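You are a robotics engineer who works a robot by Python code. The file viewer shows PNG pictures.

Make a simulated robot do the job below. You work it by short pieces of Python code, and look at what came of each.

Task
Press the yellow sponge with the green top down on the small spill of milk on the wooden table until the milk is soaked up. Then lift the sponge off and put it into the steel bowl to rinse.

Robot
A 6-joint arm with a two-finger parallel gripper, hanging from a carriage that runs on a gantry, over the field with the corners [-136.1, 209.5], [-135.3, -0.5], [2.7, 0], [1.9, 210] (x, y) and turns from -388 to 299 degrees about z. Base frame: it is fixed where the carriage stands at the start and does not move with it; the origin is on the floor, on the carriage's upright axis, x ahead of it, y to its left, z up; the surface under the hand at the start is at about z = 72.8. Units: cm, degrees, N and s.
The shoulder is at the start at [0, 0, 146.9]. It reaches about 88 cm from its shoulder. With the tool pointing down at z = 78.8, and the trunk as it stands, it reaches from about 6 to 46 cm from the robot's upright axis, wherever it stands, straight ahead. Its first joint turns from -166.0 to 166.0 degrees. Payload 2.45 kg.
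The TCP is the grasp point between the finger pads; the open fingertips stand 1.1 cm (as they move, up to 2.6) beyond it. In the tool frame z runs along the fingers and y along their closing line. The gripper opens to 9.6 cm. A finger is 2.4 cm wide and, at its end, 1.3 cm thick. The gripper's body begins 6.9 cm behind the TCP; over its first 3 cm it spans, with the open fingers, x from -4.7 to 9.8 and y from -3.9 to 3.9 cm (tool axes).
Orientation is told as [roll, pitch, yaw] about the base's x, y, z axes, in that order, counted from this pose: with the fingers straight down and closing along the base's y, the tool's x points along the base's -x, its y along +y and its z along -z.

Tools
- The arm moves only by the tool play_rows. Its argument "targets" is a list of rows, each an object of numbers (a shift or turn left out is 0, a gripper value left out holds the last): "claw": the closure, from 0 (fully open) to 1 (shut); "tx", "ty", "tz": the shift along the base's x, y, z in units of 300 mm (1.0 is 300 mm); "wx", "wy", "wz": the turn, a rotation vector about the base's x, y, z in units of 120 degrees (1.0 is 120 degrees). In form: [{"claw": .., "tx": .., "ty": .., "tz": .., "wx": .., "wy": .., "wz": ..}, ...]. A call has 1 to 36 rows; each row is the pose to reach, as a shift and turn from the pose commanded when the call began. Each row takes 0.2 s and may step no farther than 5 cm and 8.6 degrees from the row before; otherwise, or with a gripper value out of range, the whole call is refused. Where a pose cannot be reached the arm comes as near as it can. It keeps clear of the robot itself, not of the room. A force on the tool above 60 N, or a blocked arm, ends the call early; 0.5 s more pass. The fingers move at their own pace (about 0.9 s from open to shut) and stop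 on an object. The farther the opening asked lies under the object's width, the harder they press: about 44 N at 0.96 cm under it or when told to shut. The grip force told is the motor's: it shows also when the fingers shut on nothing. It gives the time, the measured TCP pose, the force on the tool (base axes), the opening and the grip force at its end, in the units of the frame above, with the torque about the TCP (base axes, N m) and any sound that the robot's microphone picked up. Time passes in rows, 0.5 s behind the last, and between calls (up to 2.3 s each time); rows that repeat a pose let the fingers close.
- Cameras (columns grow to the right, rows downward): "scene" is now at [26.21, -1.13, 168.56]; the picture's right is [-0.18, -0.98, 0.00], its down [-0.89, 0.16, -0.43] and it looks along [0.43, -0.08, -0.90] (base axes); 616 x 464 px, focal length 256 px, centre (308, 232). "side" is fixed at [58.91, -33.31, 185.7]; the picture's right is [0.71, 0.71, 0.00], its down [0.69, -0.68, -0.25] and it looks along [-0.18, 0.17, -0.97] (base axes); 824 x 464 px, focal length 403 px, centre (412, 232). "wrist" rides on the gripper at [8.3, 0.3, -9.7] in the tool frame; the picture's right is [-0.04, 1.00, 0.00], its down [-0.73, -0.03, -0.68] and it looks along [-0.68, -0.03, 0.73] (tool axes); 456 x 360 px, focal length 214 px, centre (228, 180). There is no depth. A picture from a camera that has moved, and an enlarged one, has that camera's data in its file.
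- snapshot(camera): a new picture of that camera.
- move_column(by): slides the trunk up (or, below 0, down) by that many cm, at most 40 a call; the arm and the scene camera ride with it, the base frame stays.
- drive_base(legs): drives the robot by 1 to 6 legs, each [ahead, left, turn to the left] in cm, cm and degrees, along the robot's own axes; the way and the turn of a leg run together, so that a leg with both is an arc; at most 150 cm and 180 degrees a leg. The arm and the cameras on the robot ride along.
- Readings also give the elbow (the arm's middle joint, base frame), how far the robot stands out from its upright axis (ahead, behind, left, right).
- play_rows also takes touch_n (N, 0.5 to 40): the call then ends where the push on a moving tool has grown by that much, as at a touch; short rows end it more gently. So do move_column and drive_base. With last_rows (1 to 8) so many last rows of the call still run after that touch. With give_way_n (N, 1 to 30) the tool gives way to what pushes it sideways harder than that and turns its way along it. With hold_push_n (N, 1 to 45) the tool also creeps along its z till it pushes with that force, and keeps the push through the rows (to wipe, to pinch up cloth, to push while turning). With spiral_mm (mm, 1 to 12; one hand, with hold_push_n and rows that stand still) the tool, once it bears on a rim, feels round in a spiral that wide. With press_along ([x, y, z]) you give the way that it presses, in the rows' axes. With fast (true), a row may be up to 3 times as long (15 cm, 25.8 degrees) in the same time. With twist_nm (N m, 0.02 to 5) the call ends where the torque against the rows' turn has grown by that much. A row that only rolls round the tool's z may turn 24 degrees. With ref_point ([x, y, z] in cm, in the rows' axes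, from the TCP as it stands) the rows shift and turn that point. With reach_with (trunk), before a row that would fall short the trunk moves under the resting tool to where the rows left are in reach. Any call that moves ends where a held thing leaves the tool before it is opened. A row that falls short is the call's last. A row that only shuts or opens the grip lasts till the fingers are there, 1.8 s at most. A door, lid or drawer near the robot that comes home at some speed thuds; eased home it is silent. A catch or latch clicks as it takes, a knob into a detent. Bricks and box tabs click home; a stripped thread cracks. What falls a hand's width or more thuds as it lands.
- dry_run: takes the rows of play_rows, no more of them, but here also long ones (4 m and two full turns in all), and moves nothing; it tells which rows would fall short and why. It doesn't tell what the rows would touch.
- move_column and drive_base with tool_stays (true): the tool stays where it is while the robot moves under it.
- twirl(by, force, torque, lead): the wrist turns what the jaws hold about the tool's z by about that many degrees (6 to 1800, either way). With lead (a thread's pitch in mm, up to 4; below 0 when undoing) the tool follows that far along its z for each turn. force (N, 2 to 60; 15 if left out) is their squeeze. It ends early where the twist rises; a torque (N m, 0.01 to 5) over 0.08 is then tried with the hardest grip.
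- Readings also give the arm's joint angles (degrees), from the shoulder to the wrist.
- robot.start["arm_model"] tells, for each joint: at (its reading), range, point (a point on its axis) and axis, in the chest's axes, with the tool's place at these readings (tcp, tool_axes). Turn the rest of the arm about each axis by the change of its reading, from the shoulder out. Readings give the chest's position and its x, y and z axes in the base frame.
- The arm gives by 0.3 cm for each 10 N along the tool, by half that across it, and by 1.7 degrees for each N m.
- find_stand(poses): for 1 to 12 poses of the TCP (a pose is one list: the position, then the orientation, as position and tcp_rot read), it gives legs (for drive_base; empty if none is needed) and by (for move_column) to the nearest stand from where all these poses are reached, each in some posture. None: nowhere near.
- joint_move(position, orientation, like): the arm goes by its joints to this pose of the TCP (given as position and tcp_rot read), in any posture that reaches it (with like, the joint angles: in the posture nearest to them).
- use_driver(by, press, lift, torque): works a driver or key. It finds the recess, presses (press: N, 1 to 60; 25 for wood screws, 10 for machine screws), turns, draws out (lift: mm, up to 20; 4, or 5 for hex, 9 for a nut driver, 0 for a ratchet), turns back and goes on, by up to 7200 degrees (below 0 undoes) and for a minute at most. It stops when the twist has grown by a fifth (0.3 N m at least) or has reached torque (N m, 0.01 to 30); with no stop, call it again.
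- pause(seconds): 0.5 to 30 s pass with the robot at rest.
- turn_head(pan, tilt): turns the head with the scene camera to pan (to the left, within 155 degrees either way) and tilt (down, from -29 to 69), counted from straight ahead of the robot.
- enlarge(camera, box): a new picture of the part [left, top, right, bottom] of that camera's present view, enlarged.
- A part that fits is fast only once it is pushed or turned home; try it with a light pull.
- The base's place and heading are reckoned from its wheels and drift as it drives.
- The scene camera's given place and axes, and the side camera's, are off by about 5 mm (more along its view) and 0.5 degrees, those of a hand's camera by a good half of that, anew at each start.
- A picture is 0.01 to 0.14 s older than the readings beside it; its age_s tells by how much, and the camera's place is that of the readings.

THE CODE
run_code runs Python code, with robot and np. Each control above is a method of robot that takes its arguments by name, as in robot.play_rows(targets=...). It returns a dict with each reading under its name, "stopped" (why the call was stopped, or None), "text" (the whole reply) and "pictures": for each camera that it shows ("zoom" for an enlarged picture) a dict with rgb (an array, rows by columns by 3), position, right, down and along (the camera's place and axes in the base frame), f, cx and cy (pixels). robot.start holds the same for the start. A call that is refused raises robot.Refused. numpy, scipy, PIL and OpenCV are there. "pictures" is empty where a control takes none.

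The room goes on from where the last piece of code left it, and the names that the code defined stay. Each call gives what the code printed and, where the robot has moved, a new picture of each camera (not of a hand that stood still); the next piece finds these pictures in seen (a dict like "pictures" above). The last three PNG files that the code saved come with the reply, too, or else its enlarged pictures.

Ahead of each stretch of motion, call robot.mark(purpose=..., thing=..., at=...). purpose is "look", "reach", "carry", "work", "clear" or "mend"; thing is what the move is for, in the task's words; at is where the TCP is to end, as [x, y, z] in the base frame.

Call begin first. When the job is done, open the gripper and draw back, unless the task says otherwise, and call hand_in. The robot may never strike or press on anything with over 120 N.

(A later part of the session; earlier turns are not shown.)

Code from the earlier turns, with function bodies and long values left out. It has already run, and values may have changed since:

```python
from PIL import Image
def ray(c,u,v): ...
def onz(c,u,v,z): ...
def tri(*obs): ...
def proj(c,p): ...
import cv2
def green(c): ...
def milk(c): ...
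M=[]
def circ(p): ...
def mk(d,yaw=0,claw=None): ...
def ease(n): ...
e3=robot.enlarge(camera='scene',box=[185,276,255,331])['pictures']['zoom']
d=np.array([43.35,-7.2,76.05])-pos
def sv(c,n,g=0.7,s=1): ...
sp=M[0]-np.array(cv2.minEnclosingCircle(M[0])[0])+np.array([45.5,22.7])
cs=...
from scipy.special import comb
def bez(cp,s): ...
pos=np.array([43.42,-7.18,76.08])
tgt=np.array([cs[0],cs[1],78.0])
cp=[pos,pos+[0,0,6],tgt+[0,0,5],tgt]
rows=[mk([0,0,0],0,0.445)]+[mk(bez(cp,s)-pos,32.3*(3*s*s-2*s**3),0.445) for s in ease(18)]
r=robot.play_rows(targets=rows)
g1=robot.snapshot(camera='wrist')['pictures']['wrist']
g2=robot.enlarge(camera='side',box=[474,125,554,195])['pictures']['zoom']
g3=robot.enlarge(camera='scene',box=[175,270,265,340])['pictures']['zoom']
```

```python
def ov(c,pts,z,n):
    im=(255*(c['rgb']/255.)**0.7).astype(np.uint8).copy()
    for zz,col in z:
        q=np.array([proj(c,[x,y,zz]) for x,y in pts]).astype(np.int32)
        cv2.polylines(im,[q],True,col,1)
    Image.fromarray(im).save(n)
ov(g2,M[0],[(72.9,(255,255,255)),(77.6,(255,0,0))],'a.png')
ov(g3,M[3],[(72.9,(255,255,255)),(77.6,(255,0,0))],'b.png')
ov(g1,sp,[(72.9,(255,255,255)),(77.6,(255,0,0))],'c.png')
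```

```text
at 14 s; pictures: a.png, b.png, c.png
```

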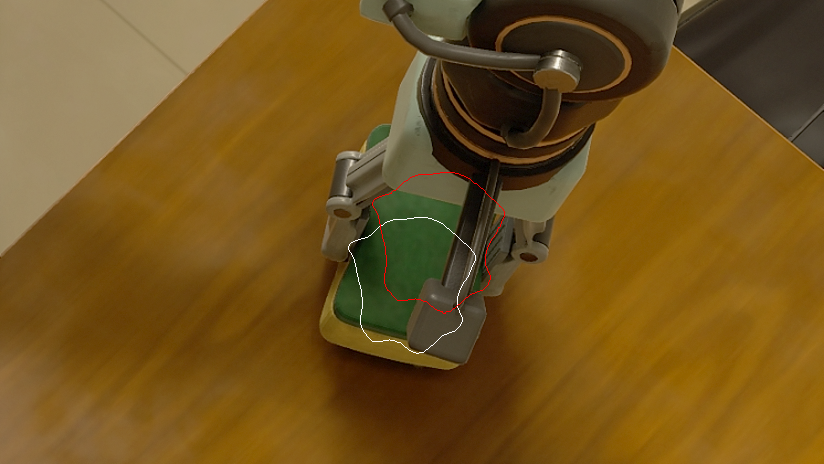

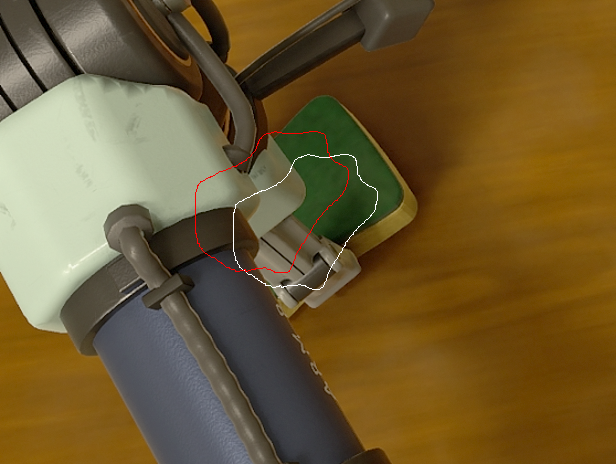

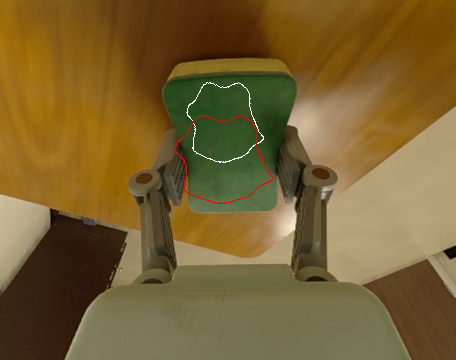

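```python
robot.mark(purpose='work',thing='sponge on the spill of milk',at=[45.3,22.65,75.5])
d=np.array([0.08,0.05,-2.4])
rows=[mk(d*s) for s in ease(6)]
r=robot.play_rows(targets=rows,touch_n=7);print(r['text'])
r=robot.pause(seconds=2);print(r['text'])
g1=robot.snapshot(camera='wrist')['pictures']['wrist']
g2=robot.enlarge(camera='side',box=[474,125,554,195])['pictures']['zoom']
g3=robot.enlarge(camera='scene',box=[175,270,265,340])['pictures']['zoom']
sv(g1,'a.png',s=2);sv(g2,'b.png');sv(g3,'c.png')
```

```text
time: 15.9
position: [45.23, 22.79, 75.96]
tcp_rot: [0.0, 0.0, 120.9]
contact_force: [0.4, -0.3, 3.6]
wrist_torque: [-0.03, -0.03, 0.03]
finger_gap: 5.44
gripper_force: 5.1
joint angles: [-26.7, 28.9, 0.0, 61.2, 0.1, -90.2, -94.3]
elbow: [18.39, 9.27, 101.59]
joints allow a turn about the tool's z of: [260.0, -70.0]
trunk travel left (down, up): [-26.3, 33.9]
robot x, y, heading: [-0.12, 0.2, 0.1]
stands out: [51.5, 9.4, 27.8, 12.2]
chest position: [0.07, 0.01, 130.9]
chest axes: [[1.0, 0.0, 0.0002], [0.0, 1.0, 0.0], [-0.0002, 0.0, 1.0]]
head pan, tilt: [-10.3, 64.3]
stopped in row 6: the force on the tool changed by as much as was asked; the commanded pose now lies on the row's line, as far along as the tool got
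time: 17.9
position: [45.23, 22.79, 75.97]
tcp_rot: [0.0, 0.0, 120.9]
contact_force: [-0.7, -0.7, 3.4]
mean force: [-0.29, -0.51, 4.04]
wrist_torque: [0.01, -0.02, 0.0]
finger_gap: 5.44
gripper_force: 5.7
joint angles: [-26.7, 28.9, 0.0, 61.2, 0.1, -90.2, -94.3]
elbow: [18.39, 9.27, 101.59]
trunk travel left (down, up): [-26.3, 33.9]
robot x, y, heading: [-0.12, 0.2, 0.1]
stands out: [51.5, 9.4, 27.8, 12.2]
chest position: [0.07, 0.01, 130.91]
chest axes: [[1.0, 0.0, 0.0002], [0.0, 1.0, 0.0], [-0.0002, 0.0, 1.0]]
head pan, tilt: [-10.3, 64.3]
at 18 s; pictures: scene, wrist, side, a.png, b.png, c.png
```

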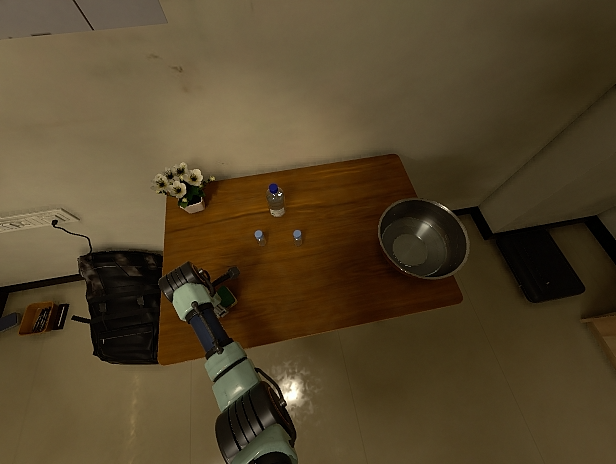

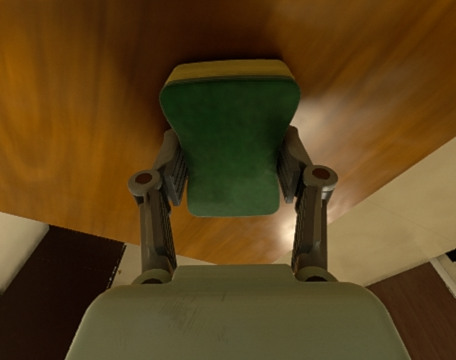

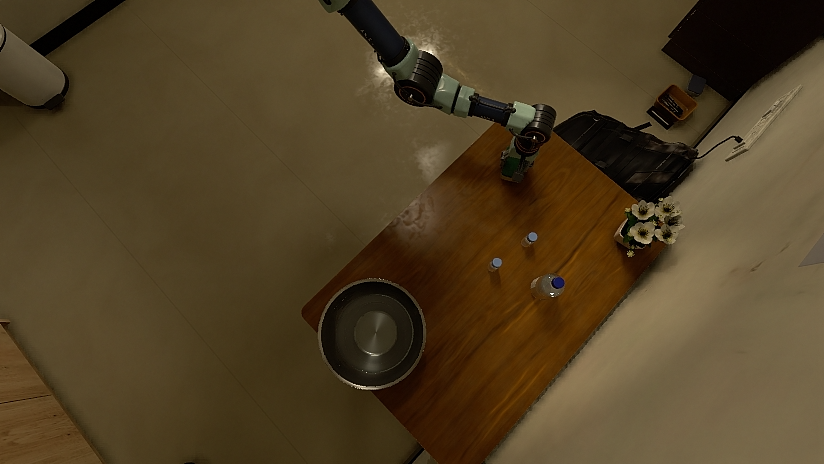

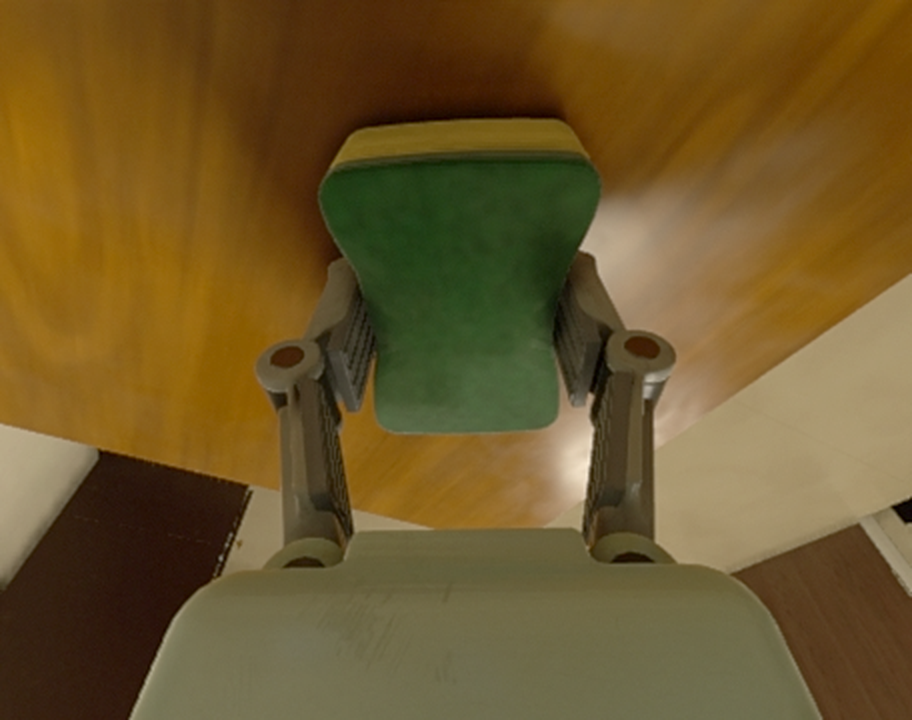

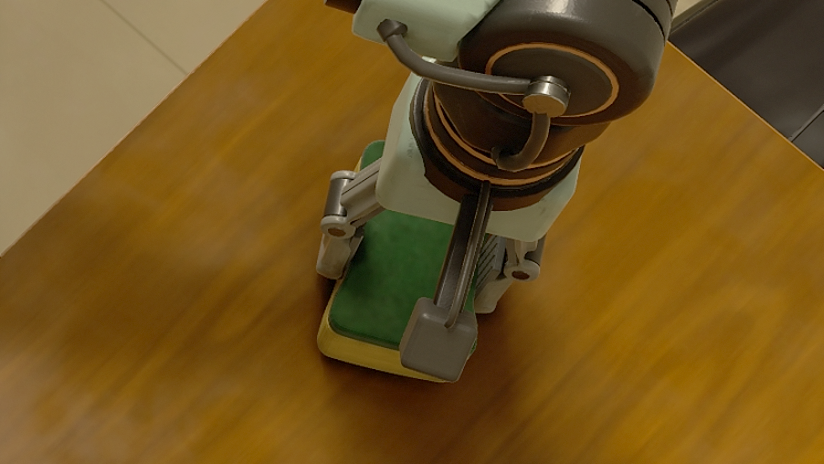

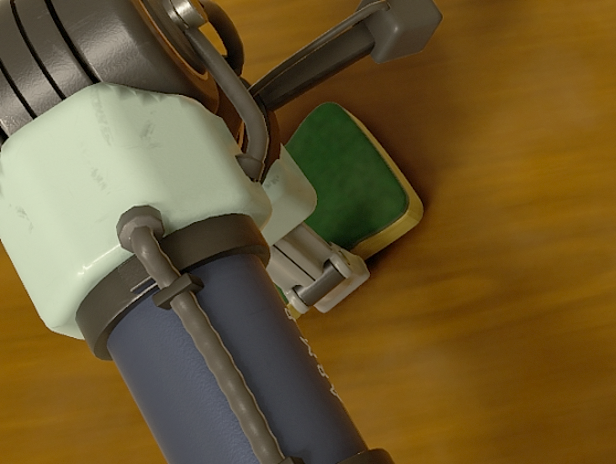

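```python
r=robot.pause(seconds=6);print(r['mean force'],r['position'])
pos=np.array([45.25,22.7,75.87])
tgt=np.array([49.0,8.0,85.0])
cp=[pos,pos+[0,0,6],tgt+[-1.5,9,-1.5],tgt]
rows=[mk(bez(cp,s)-pos,-10*s*s) for s in ease(12)]
t=robot.dry_run(targets=rows)['text'];print(t)
if t.startswith('every'):
    robot.mark(purpose='carry',thing='sponge to the steel bowl',at=[49.0,8.0,85.0])
    r=robot.play_rows(targets=rows);print(r['text'])
g1=robot.snapshot(camera='wrist')['pictures']['wrist']
g2=robot.enlarge(camera='side',box=[454,125,554,215])['pictures']['zoom']
g3=robot.enlarge(camera='scene',box=[175,270,265,340])['pictures']['zoom']
sv(g1,'a.png',s=2);sv(g2,'b.png');sv(g3,'c.png')
```

```text
[-0.22, -0.56, 4.19] [45.23, 22.79, 75.97]
every row is in reach
time: 26.7
position: [48.98, 7.92, 84.9]
tcp_rot: [-0.3, -0.1, 111.4]
contact_force: [0.3, 0.3, -0.3]
wrist_torque: [0.01, 0.01, -0.04]
finger_gap: 5.39
gripper_force: 3.9
joint angles: [-9.2, 27.5, 0.0, 80.5, 0.1, -107.6, -102.0]
elbow: [19.28, 2.91, 101.21]
joints allow a turn about the tool's z of: [270.0, -70.0]
trunk travel left (down, up): [-26.3, 33.9]
robot x, y, heading: [-0.12, 0.2, 0.1]
stands out: [53.7, 9.4, 12.9, 12.2]
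chest position: [0.05, 0.01, 130.9]
chest axes: [[1.0, 0.0, 0.0], [0.0, 1.0, 0.0], [0.0, 0.0, 1.0]]
head pan, tilt: [-10.3, 64.3]
at 27 s; pictures: scene, wrist, side, a.png, b.png, c.png
```

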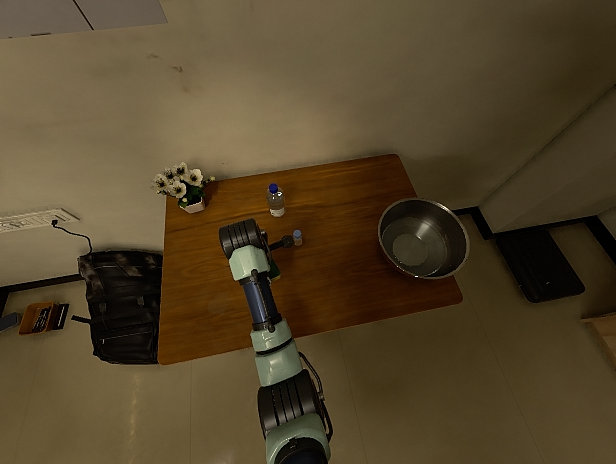

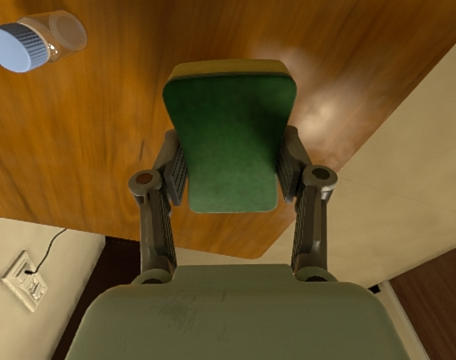

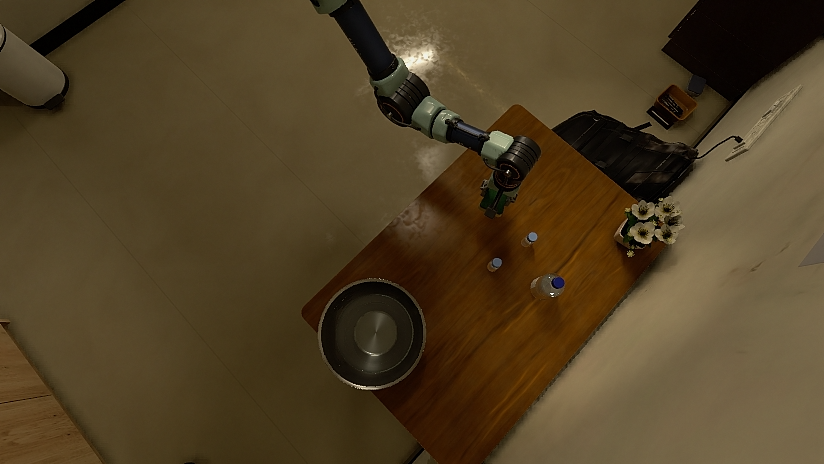

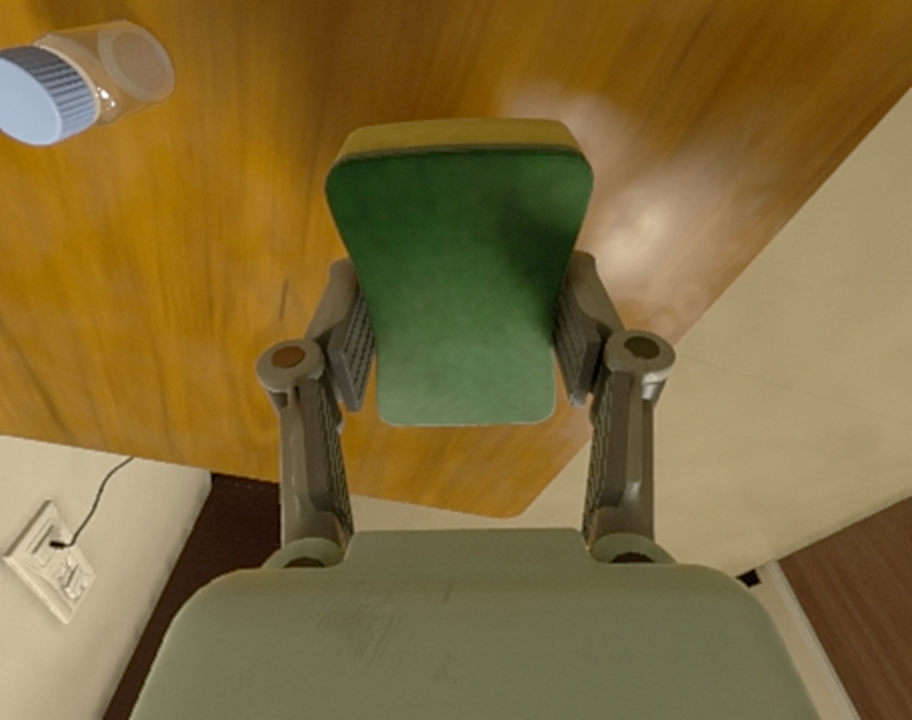

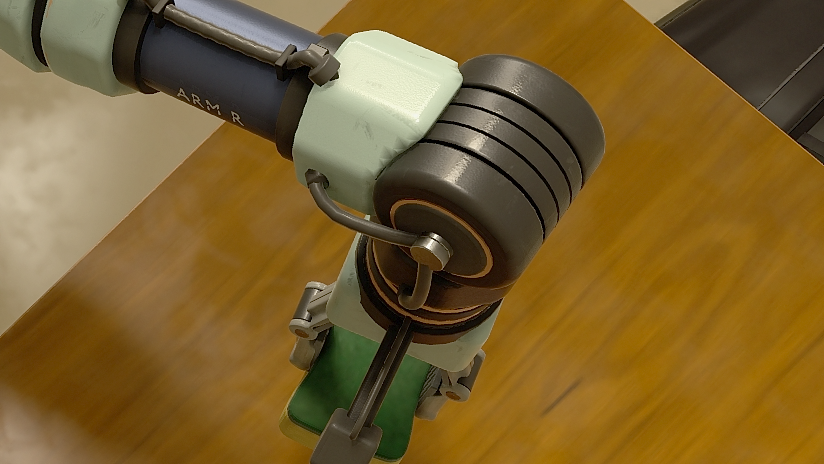

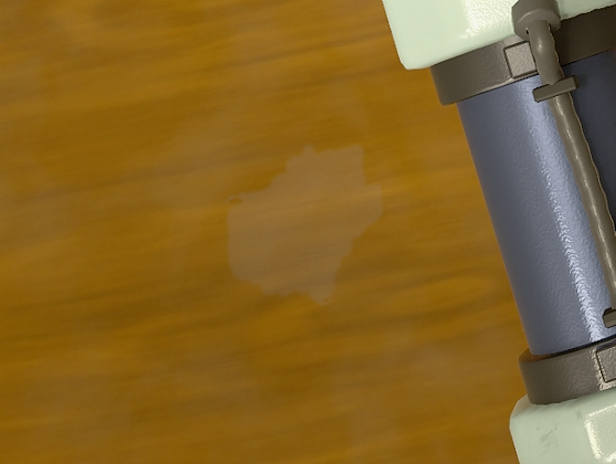

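```python
h=robot.enlarge(camera='scene',box=[185,276,255,331])['pictures']['zoom']
Image.fromarray(np.hstack([e3['rgb'],h['rgb']])).save('a.png')
b=cv2.GaussianBlur(h['rgb'][...,2].astype(np.float32),(0,0),1.2)
Image.fromarray(np.clip(b*7,0,255).astype(np.uint8)).resize((1232,928)).save('b.png')
m=np.zeros(b.shape,np.uint8);cv2.fillPoly(m,[milk(e3)],1)
mi=cv2.erode(m,np.ones((15,15)))>0;mo=(cv2.dilate(m,np.ones((61,61)))>0)&~(cv2.dilate(m,np.ones((31,31)))>0)
for c in (e3,h):print(c['rgb'][mi].mean(0),c['rgb'][mo].mean(0))
```

```text
[147.11103215 134.18345473 108.06306626] [107.07798028  63.41514789   6.31072602]
[111.59643513  72.19215965  23.81997987] [107.34994024  63.55579624   6.38086346]
at 27 s; pictures: a.png, b.png
```

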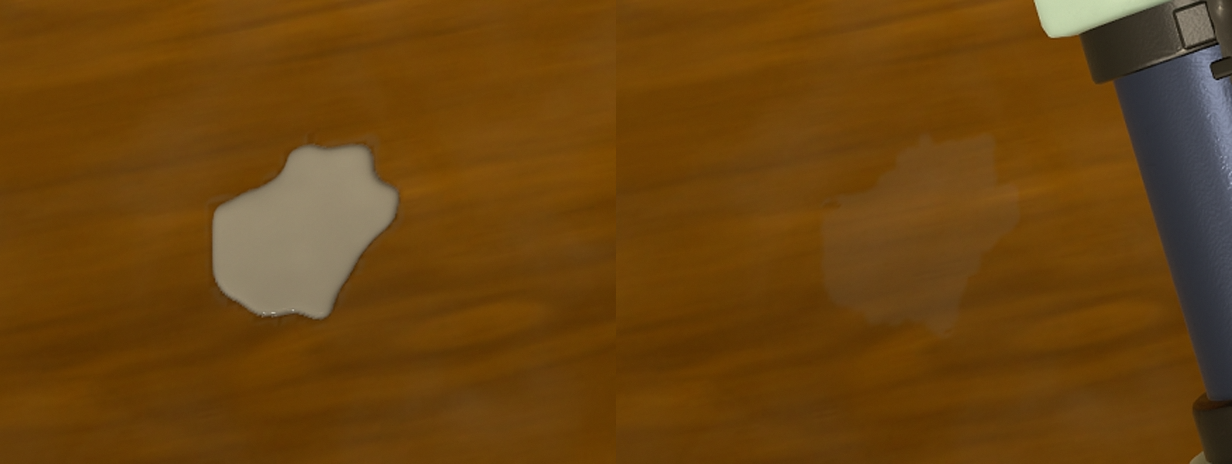

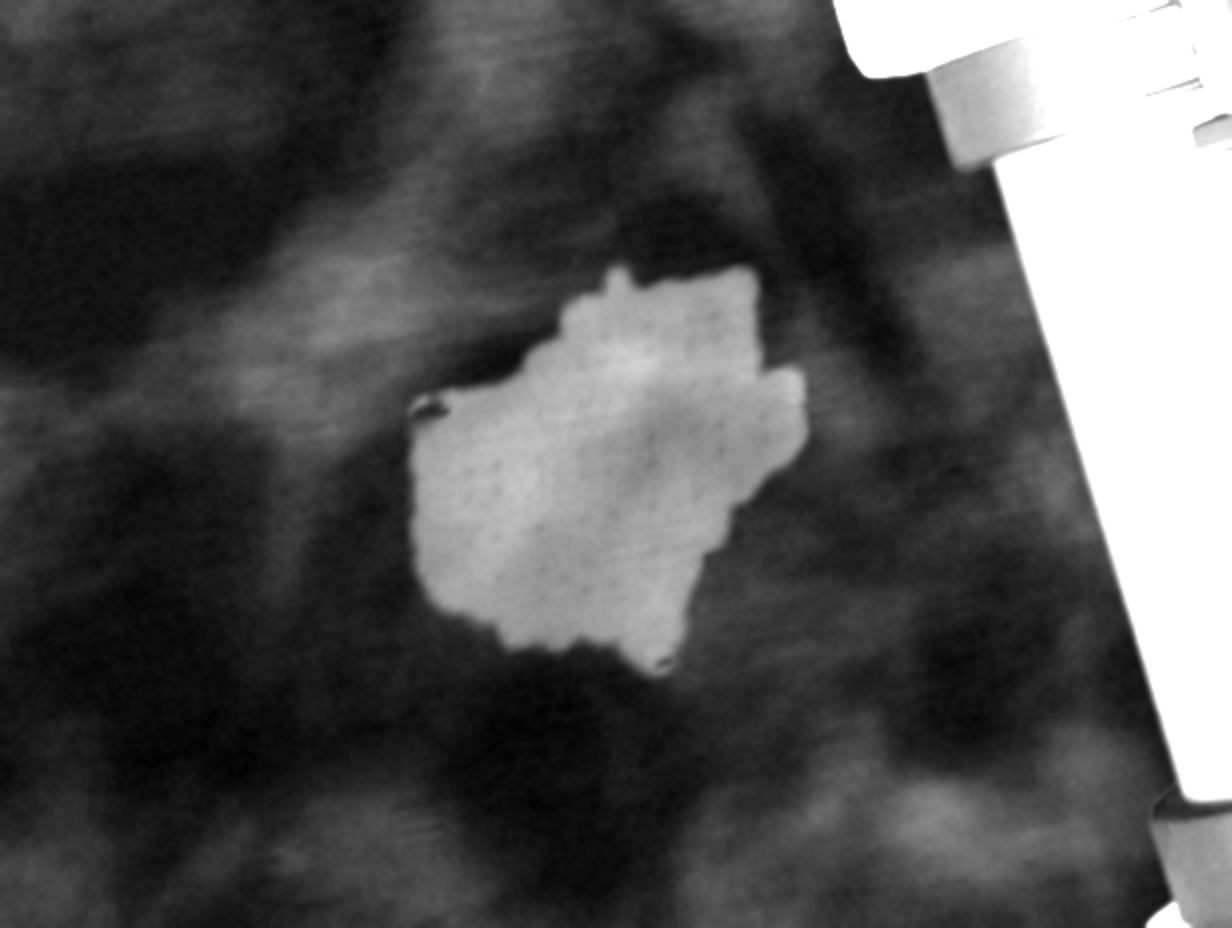

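```python
k=robot.enlarge(camera='scene',box=[365,190,485,290])['pictures']['zoom']
th=np.linspace(0,2*np.pi,90)
ov(k,np.c_[50.7+13.15*np.cos(th),-39.6+13.15*np.sin(th)],[(84.8,(255,0,0))],'a.png')
pos=np.array([49.0,8.0,85.0]);tgt=np.array([50.0,-38.6,90.5])
cp=[pos,[51,-4,91],[52,-22,92.5],tgt]
rows=[mk(bez(cp,s)-pos,-16*s) for s in ease(20)]
print(np.round([bez(cp,s) for s in ease(20)],1))
print(robot.dry_run(targets=rows)['text'])
```

```text
[[ 49.    7.8  85.1]
 [ 49.1   7.1  85.4]
 [ 49.3   6.   85.9]
 [ 49.5   4.4  86.6]
 [ 49.8   2.4  87.3]
 [ 50.1  -0.1  88.1]
 [ 50.4  -3.   88.9]
 [ 50.6  -6.3  89.6]
 [ 50.8  -9.8  90.3]
 [ 51.  -13.6  90.7]
 [ 51.1 -17.4  91.1]
 [ 51.1 -21.2  91.3]
 [ 51.  -24.8  91.3]
 [ 50.9 -28.2  91.3]
 [ 50.7 -31.2  91.2]
 [ 50.5 -33.8  91. ]
 [ 50.3 -35.9  90.8]
 [ 50.1 -37.4  90.6]
 [ 50.  -38.3  90.5]
 [ 50.  -38.6  90.5]]
every row is in reach
at 27 s; pictures: scene, wrist, side, a.png
```

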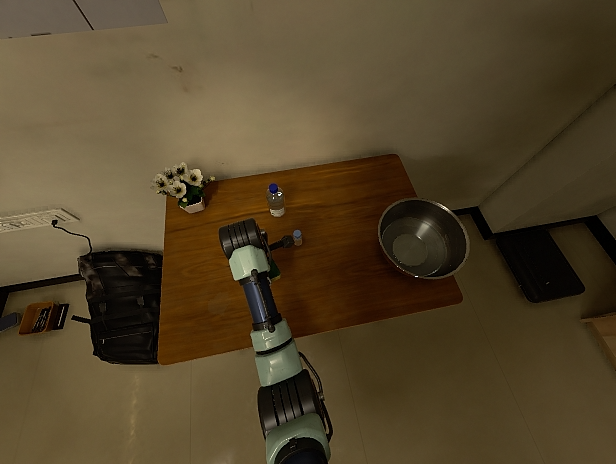

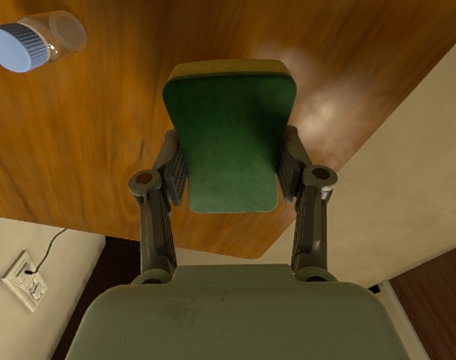

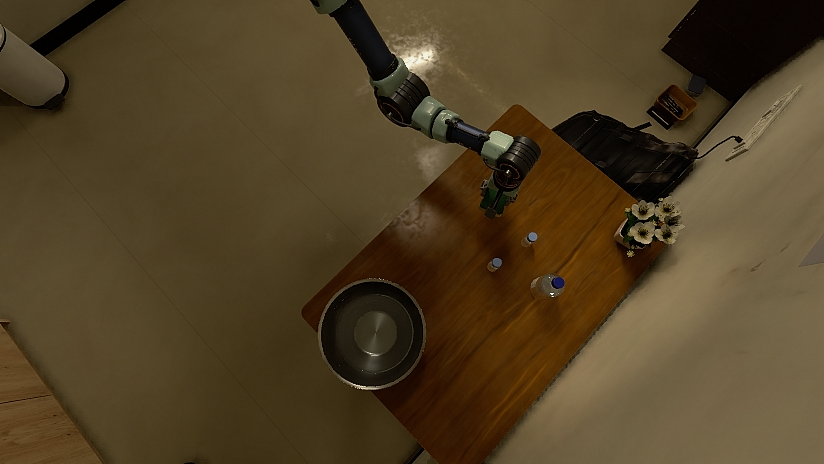

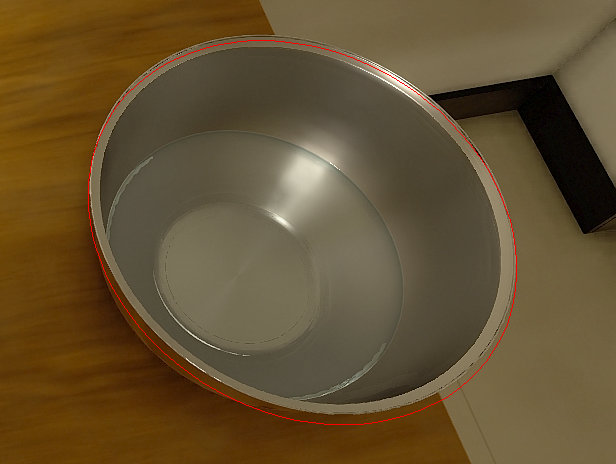

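```python
robot.mark(purpose='carry',thing='sponge into the steel bowl',at=[50.0,-38.6,77.7])
r=robot.play_rows(targets=rows);print(r['text'])
g2=robot.enlarge(camera='side',box=[290,255,450,405])['pictures']['zoom']
g3=robot.enlarge(camera='side',box=[400,130,580,290])['pictures']['zoom']
g4=robot.enlarge(camera='side',box=[474,135,554,205])['pictures']['zoom']
sv(g2,'a.png');sv(g3,'b.png',1);sv(g4,'c.png',1)
```

```text
time: 30.9
position: [49.95, -38.58, 90.27]
tcp_rot: [-0.2, -0.2, 95.1]
contact_force: [0.5, 0.5, -0.7]
wrist_torque: [-0.02, 0.02, -0.01]
finger_gap: 5.39
gripper_force: 4.7
joint angles: [37.8, 61.9, 0.0, 25.6, 0.2, -87.5, -133.0]
elbow: [25.86, -20.11, 117.55]
joints allow a turn about the tool's z of: [300.0, -40.0]
trunk travel left (down, up): [-26.3, 33.9]
robot x, y, heading: [-0.12, 0.2, 0.1]
stands out: [55.2, 9.7, 10.8, 49.5]
chest position: [0.04, 0.02, 130.9]
chest axes: [[1.0, 0.0, -0.0001], [0.0, 1.0, 0.0001], [0.0001, -0.0001, 1.0]]
head pan, tilt: [-10.3, 64.3]
at 31 s; pictures: scene, wrist, side, a.png, b.png, c.png
```

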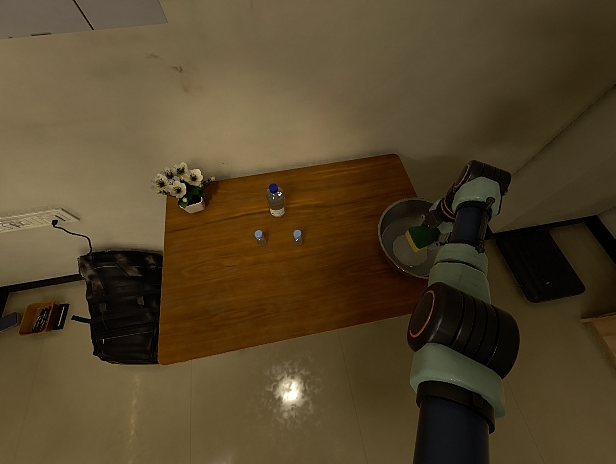

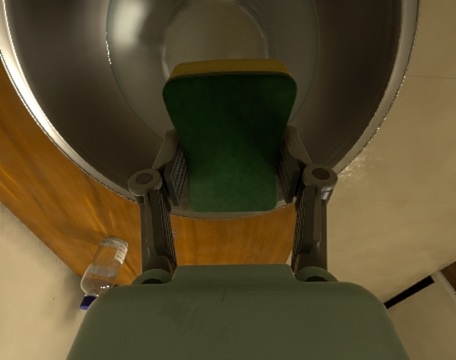

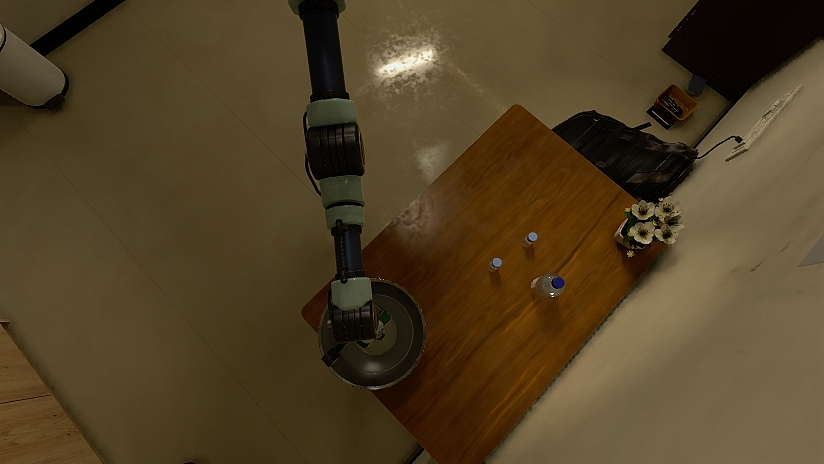

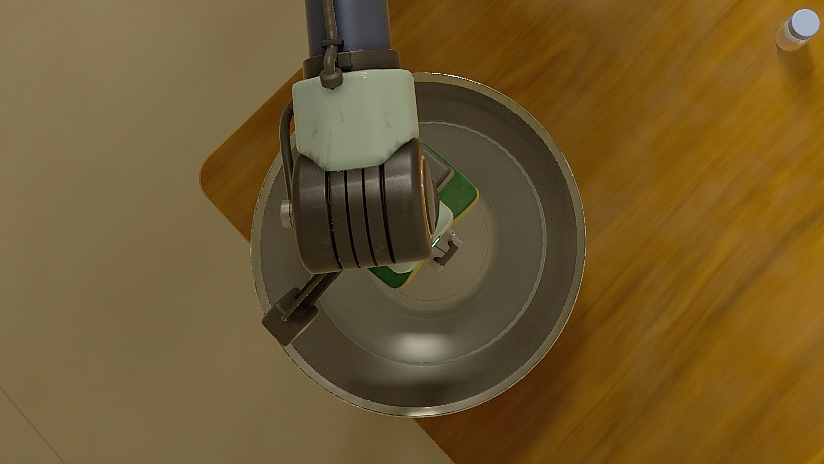

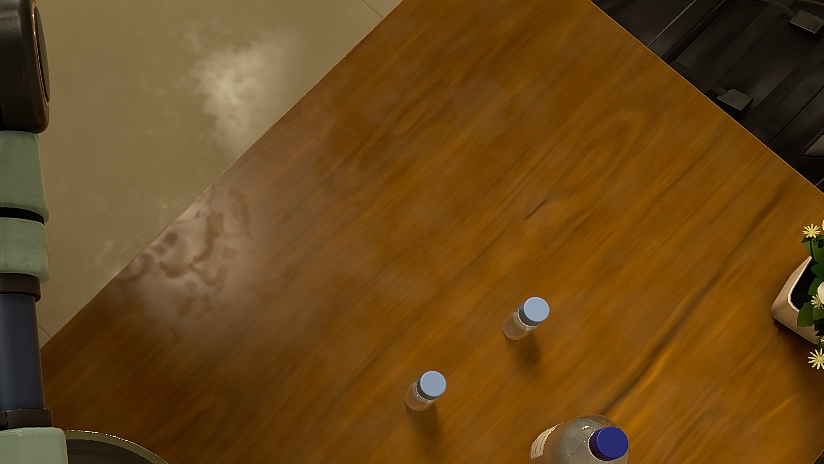

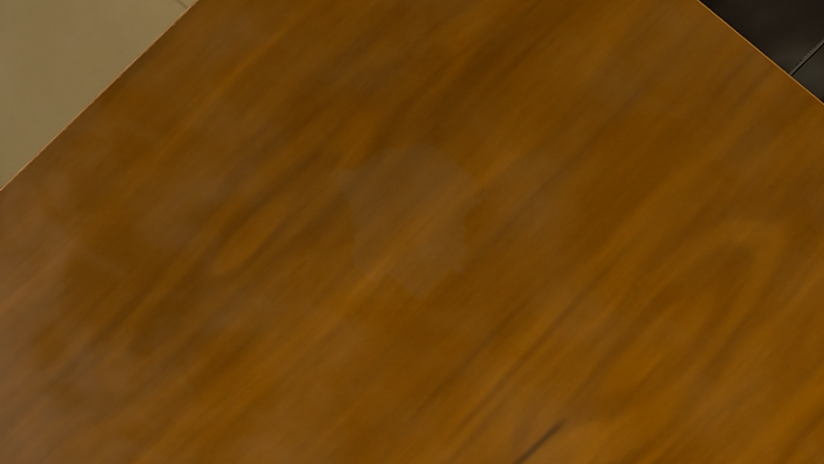

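```python
r=robot.move_column(by=-12.8,touch_n=6);print(r['text'])
g2=robot.enlarge(camera='side',box=[290,255,450,405])['pictures']['zoom']
g1=robot.snapshot(camera='wrist')['pictures']['wrist']
sv(g2,'a.png');sv(g1,'b.png',s=2)
```

```text
time: 39.4
position: [50.1, -38.76, 77.68]
tcp_rot: [-0.2, -0.1, 95.2]
contact_force: [1.0, -0.4, 2.1]
wrist_torque: [-0.01, 0.0, 0.0]
finger_gap: 5.43
gripper_force: 4.5
joint angles: [37.8, 62.2, 0.0, 25.1, 0.2, -87.2, -133.0]
elbow: [25.82, -20.1, 104.86]
trunk travel left (down, up): [-13.5, 46.7]
robot x, y, heading: [-0.12, 0.2, 0.1]
stands out: [55.2, 9.7, 10.8, 49.5]
chest position: [-0.03, -0.04, 118.13]
chest axes: [[1.0, 0.0, 0.0001], [0.0, 1.0, -0.0001], [-0.0001, 0.0001, 1.0]]
head pan, tilt: [-10.3, 64.3]
at 39 s; pictures: scene, wrist, side, a.png, b.png
```

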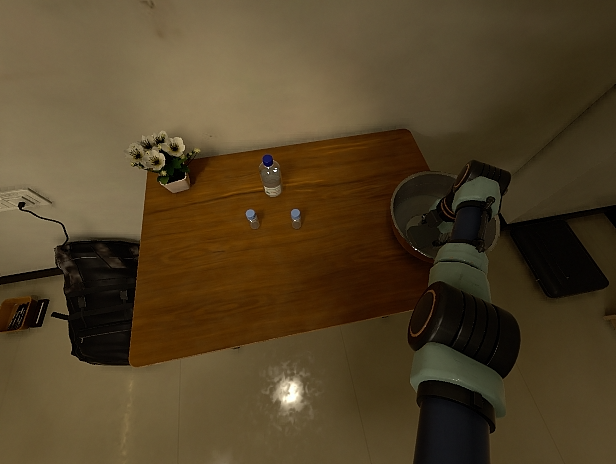

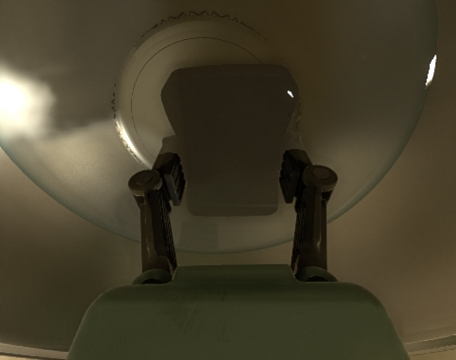

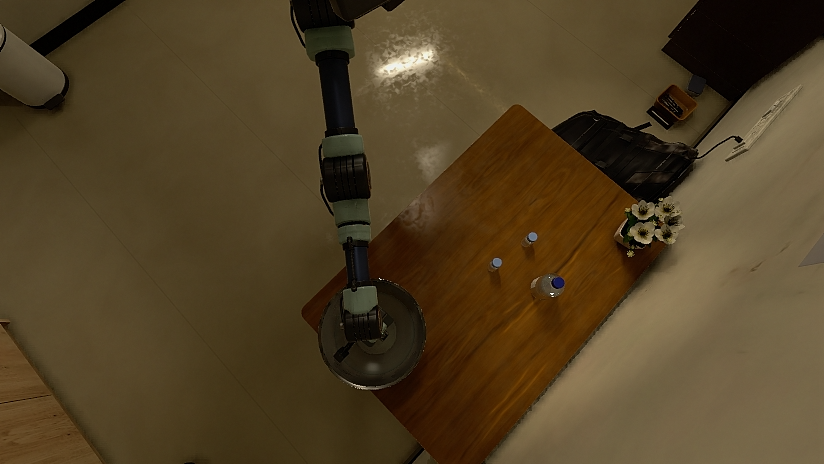

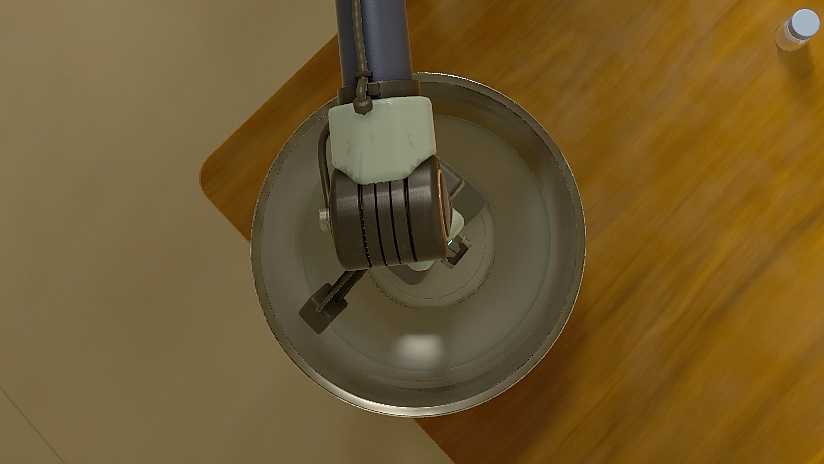

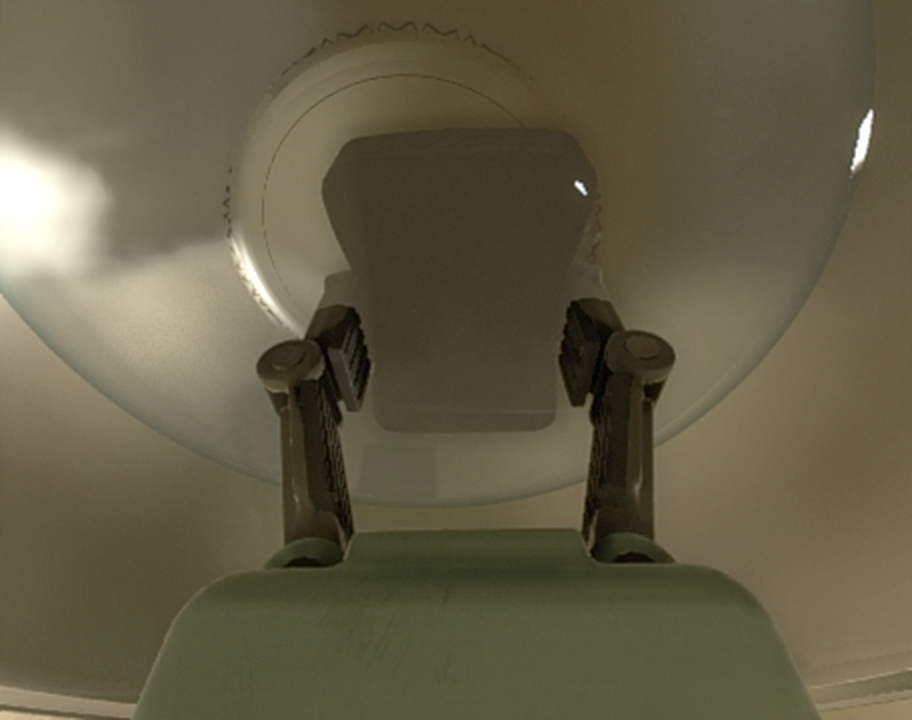

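```python
robot.mark(purpose='clear',thing='sponge in the steel bowl',at=[50.1,-38.7,97.7])
r=robot.play_rows(targets=[mk([0,0,0],0,0.33),mk([0,0,0],0,0.2),mk([0,0,0.3],0,0.08),mk([0,0,1.0],0,0.0)]);print(r['text'])
if not r['stopped']:
    r=robot.move_column(by=19);print(r['text'])
g2=robot.enlarge(camera='side',box=[290,255,450,405])['pictures']['zoom']
g3=robot.enlarge(camera='scene',box=[350,185,480,300])['pictures']['zoom']
g4=robot.enlarge(camera='side',box=[400,130,580,290])['pictures']['zoom']
sv(g2,'a.png');sv(g3,'b.png');sv(g4,'c.png',1)
```

```text
time: 41.1
position: [50.04, -38.77, 78.49]
tcp_rot: [-0.2, -0.1, 95.2]
contact_force: [0.5, 0.1, 0.2]
wrist_torque: [0.0, -0.02, -0.03]
finger_gap: 9.61
gripper_force: 0.1
joint angles: [37.8, 61.2, 0.0, 28.8, 0.2, -90.0, -133.0]
elbow: [26.09, -20.14, 104.28]
joints allow a turn about the tool's z of: [300.0, -40.0]
trunk travel left (down, up): [-13.5, 46.7]
robot x, y, heading: [-0.12, 0.2, 0.1]
stands out: [57.0, 9.7, 10.8, 49.5]
chest position: [-0.03, -0.03, 118.13]
chest axes: [[1.0, 0.0, 0.0001], [0.0, 1.0, -0.0001], [-0.0001, 0.0001, 1.0]]
head pan, tilt: [-10.3, 64.3]
time: 43.9
position: [49.84, -38.71, 97.54]
tcp_rot: [-0.2, -0.1, 95.2]
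contact_force: [0.0, -0.2, 0.1]
wrist_torque: [-0.02, -0.01, 0.01]
finger_gap: 9.61
gripper_force: 0.1
joint angles: [37.8, 60.9, 0.0, 29.5, 0.2, -90.4, -132.9]
elbow: [25.72, -20.21, 123.15]
trunk travel left (down, up): [-32.5, 27.7]
robot x, y, heading: [-0.12, 0.2, 0.1]
stands out: [56.9, 9.7, 10.8, 49.4]
chest position: [-0.04, -0.19, 137.17]
chest axes: [[1.0, 0.0, 0.0], [0.0, 1.0, 0.0], [0.0, 0.0, 1.0]]
head pan, tilt: [-10.3, 64.3]
at 44 s; pictures: scene, wrist, side, a.png, b.png, c.png
```

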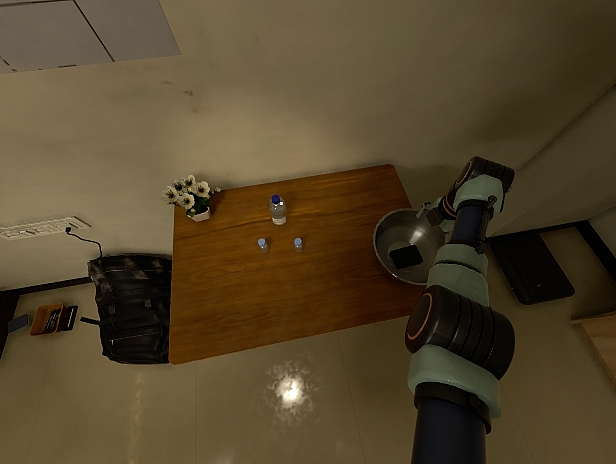

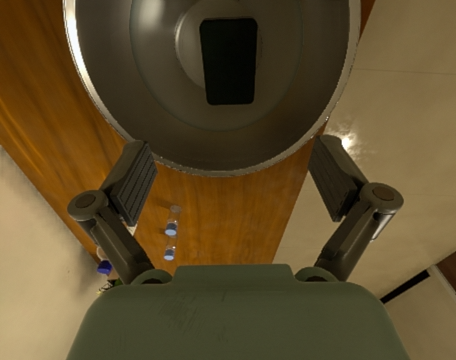

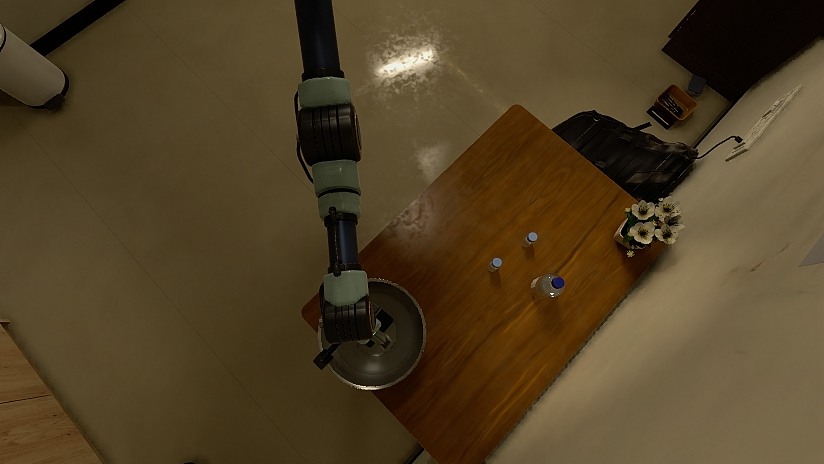

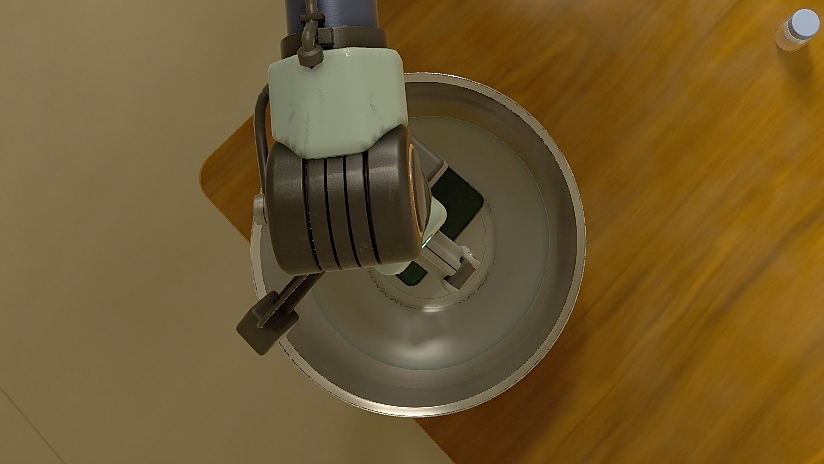

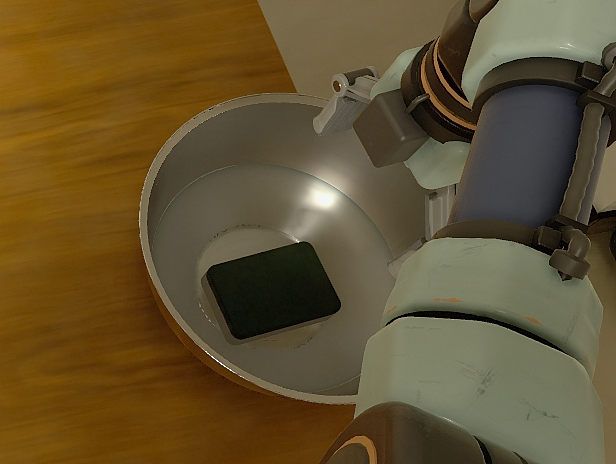

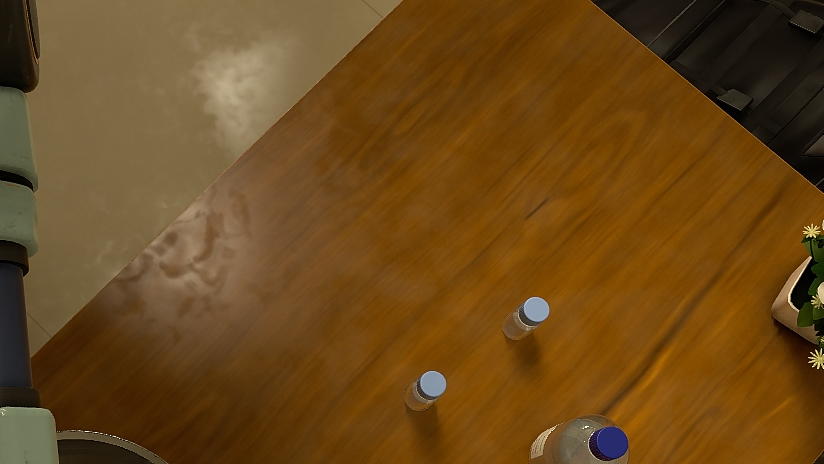

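Request:
hand_in()

```text
Handed in.
```

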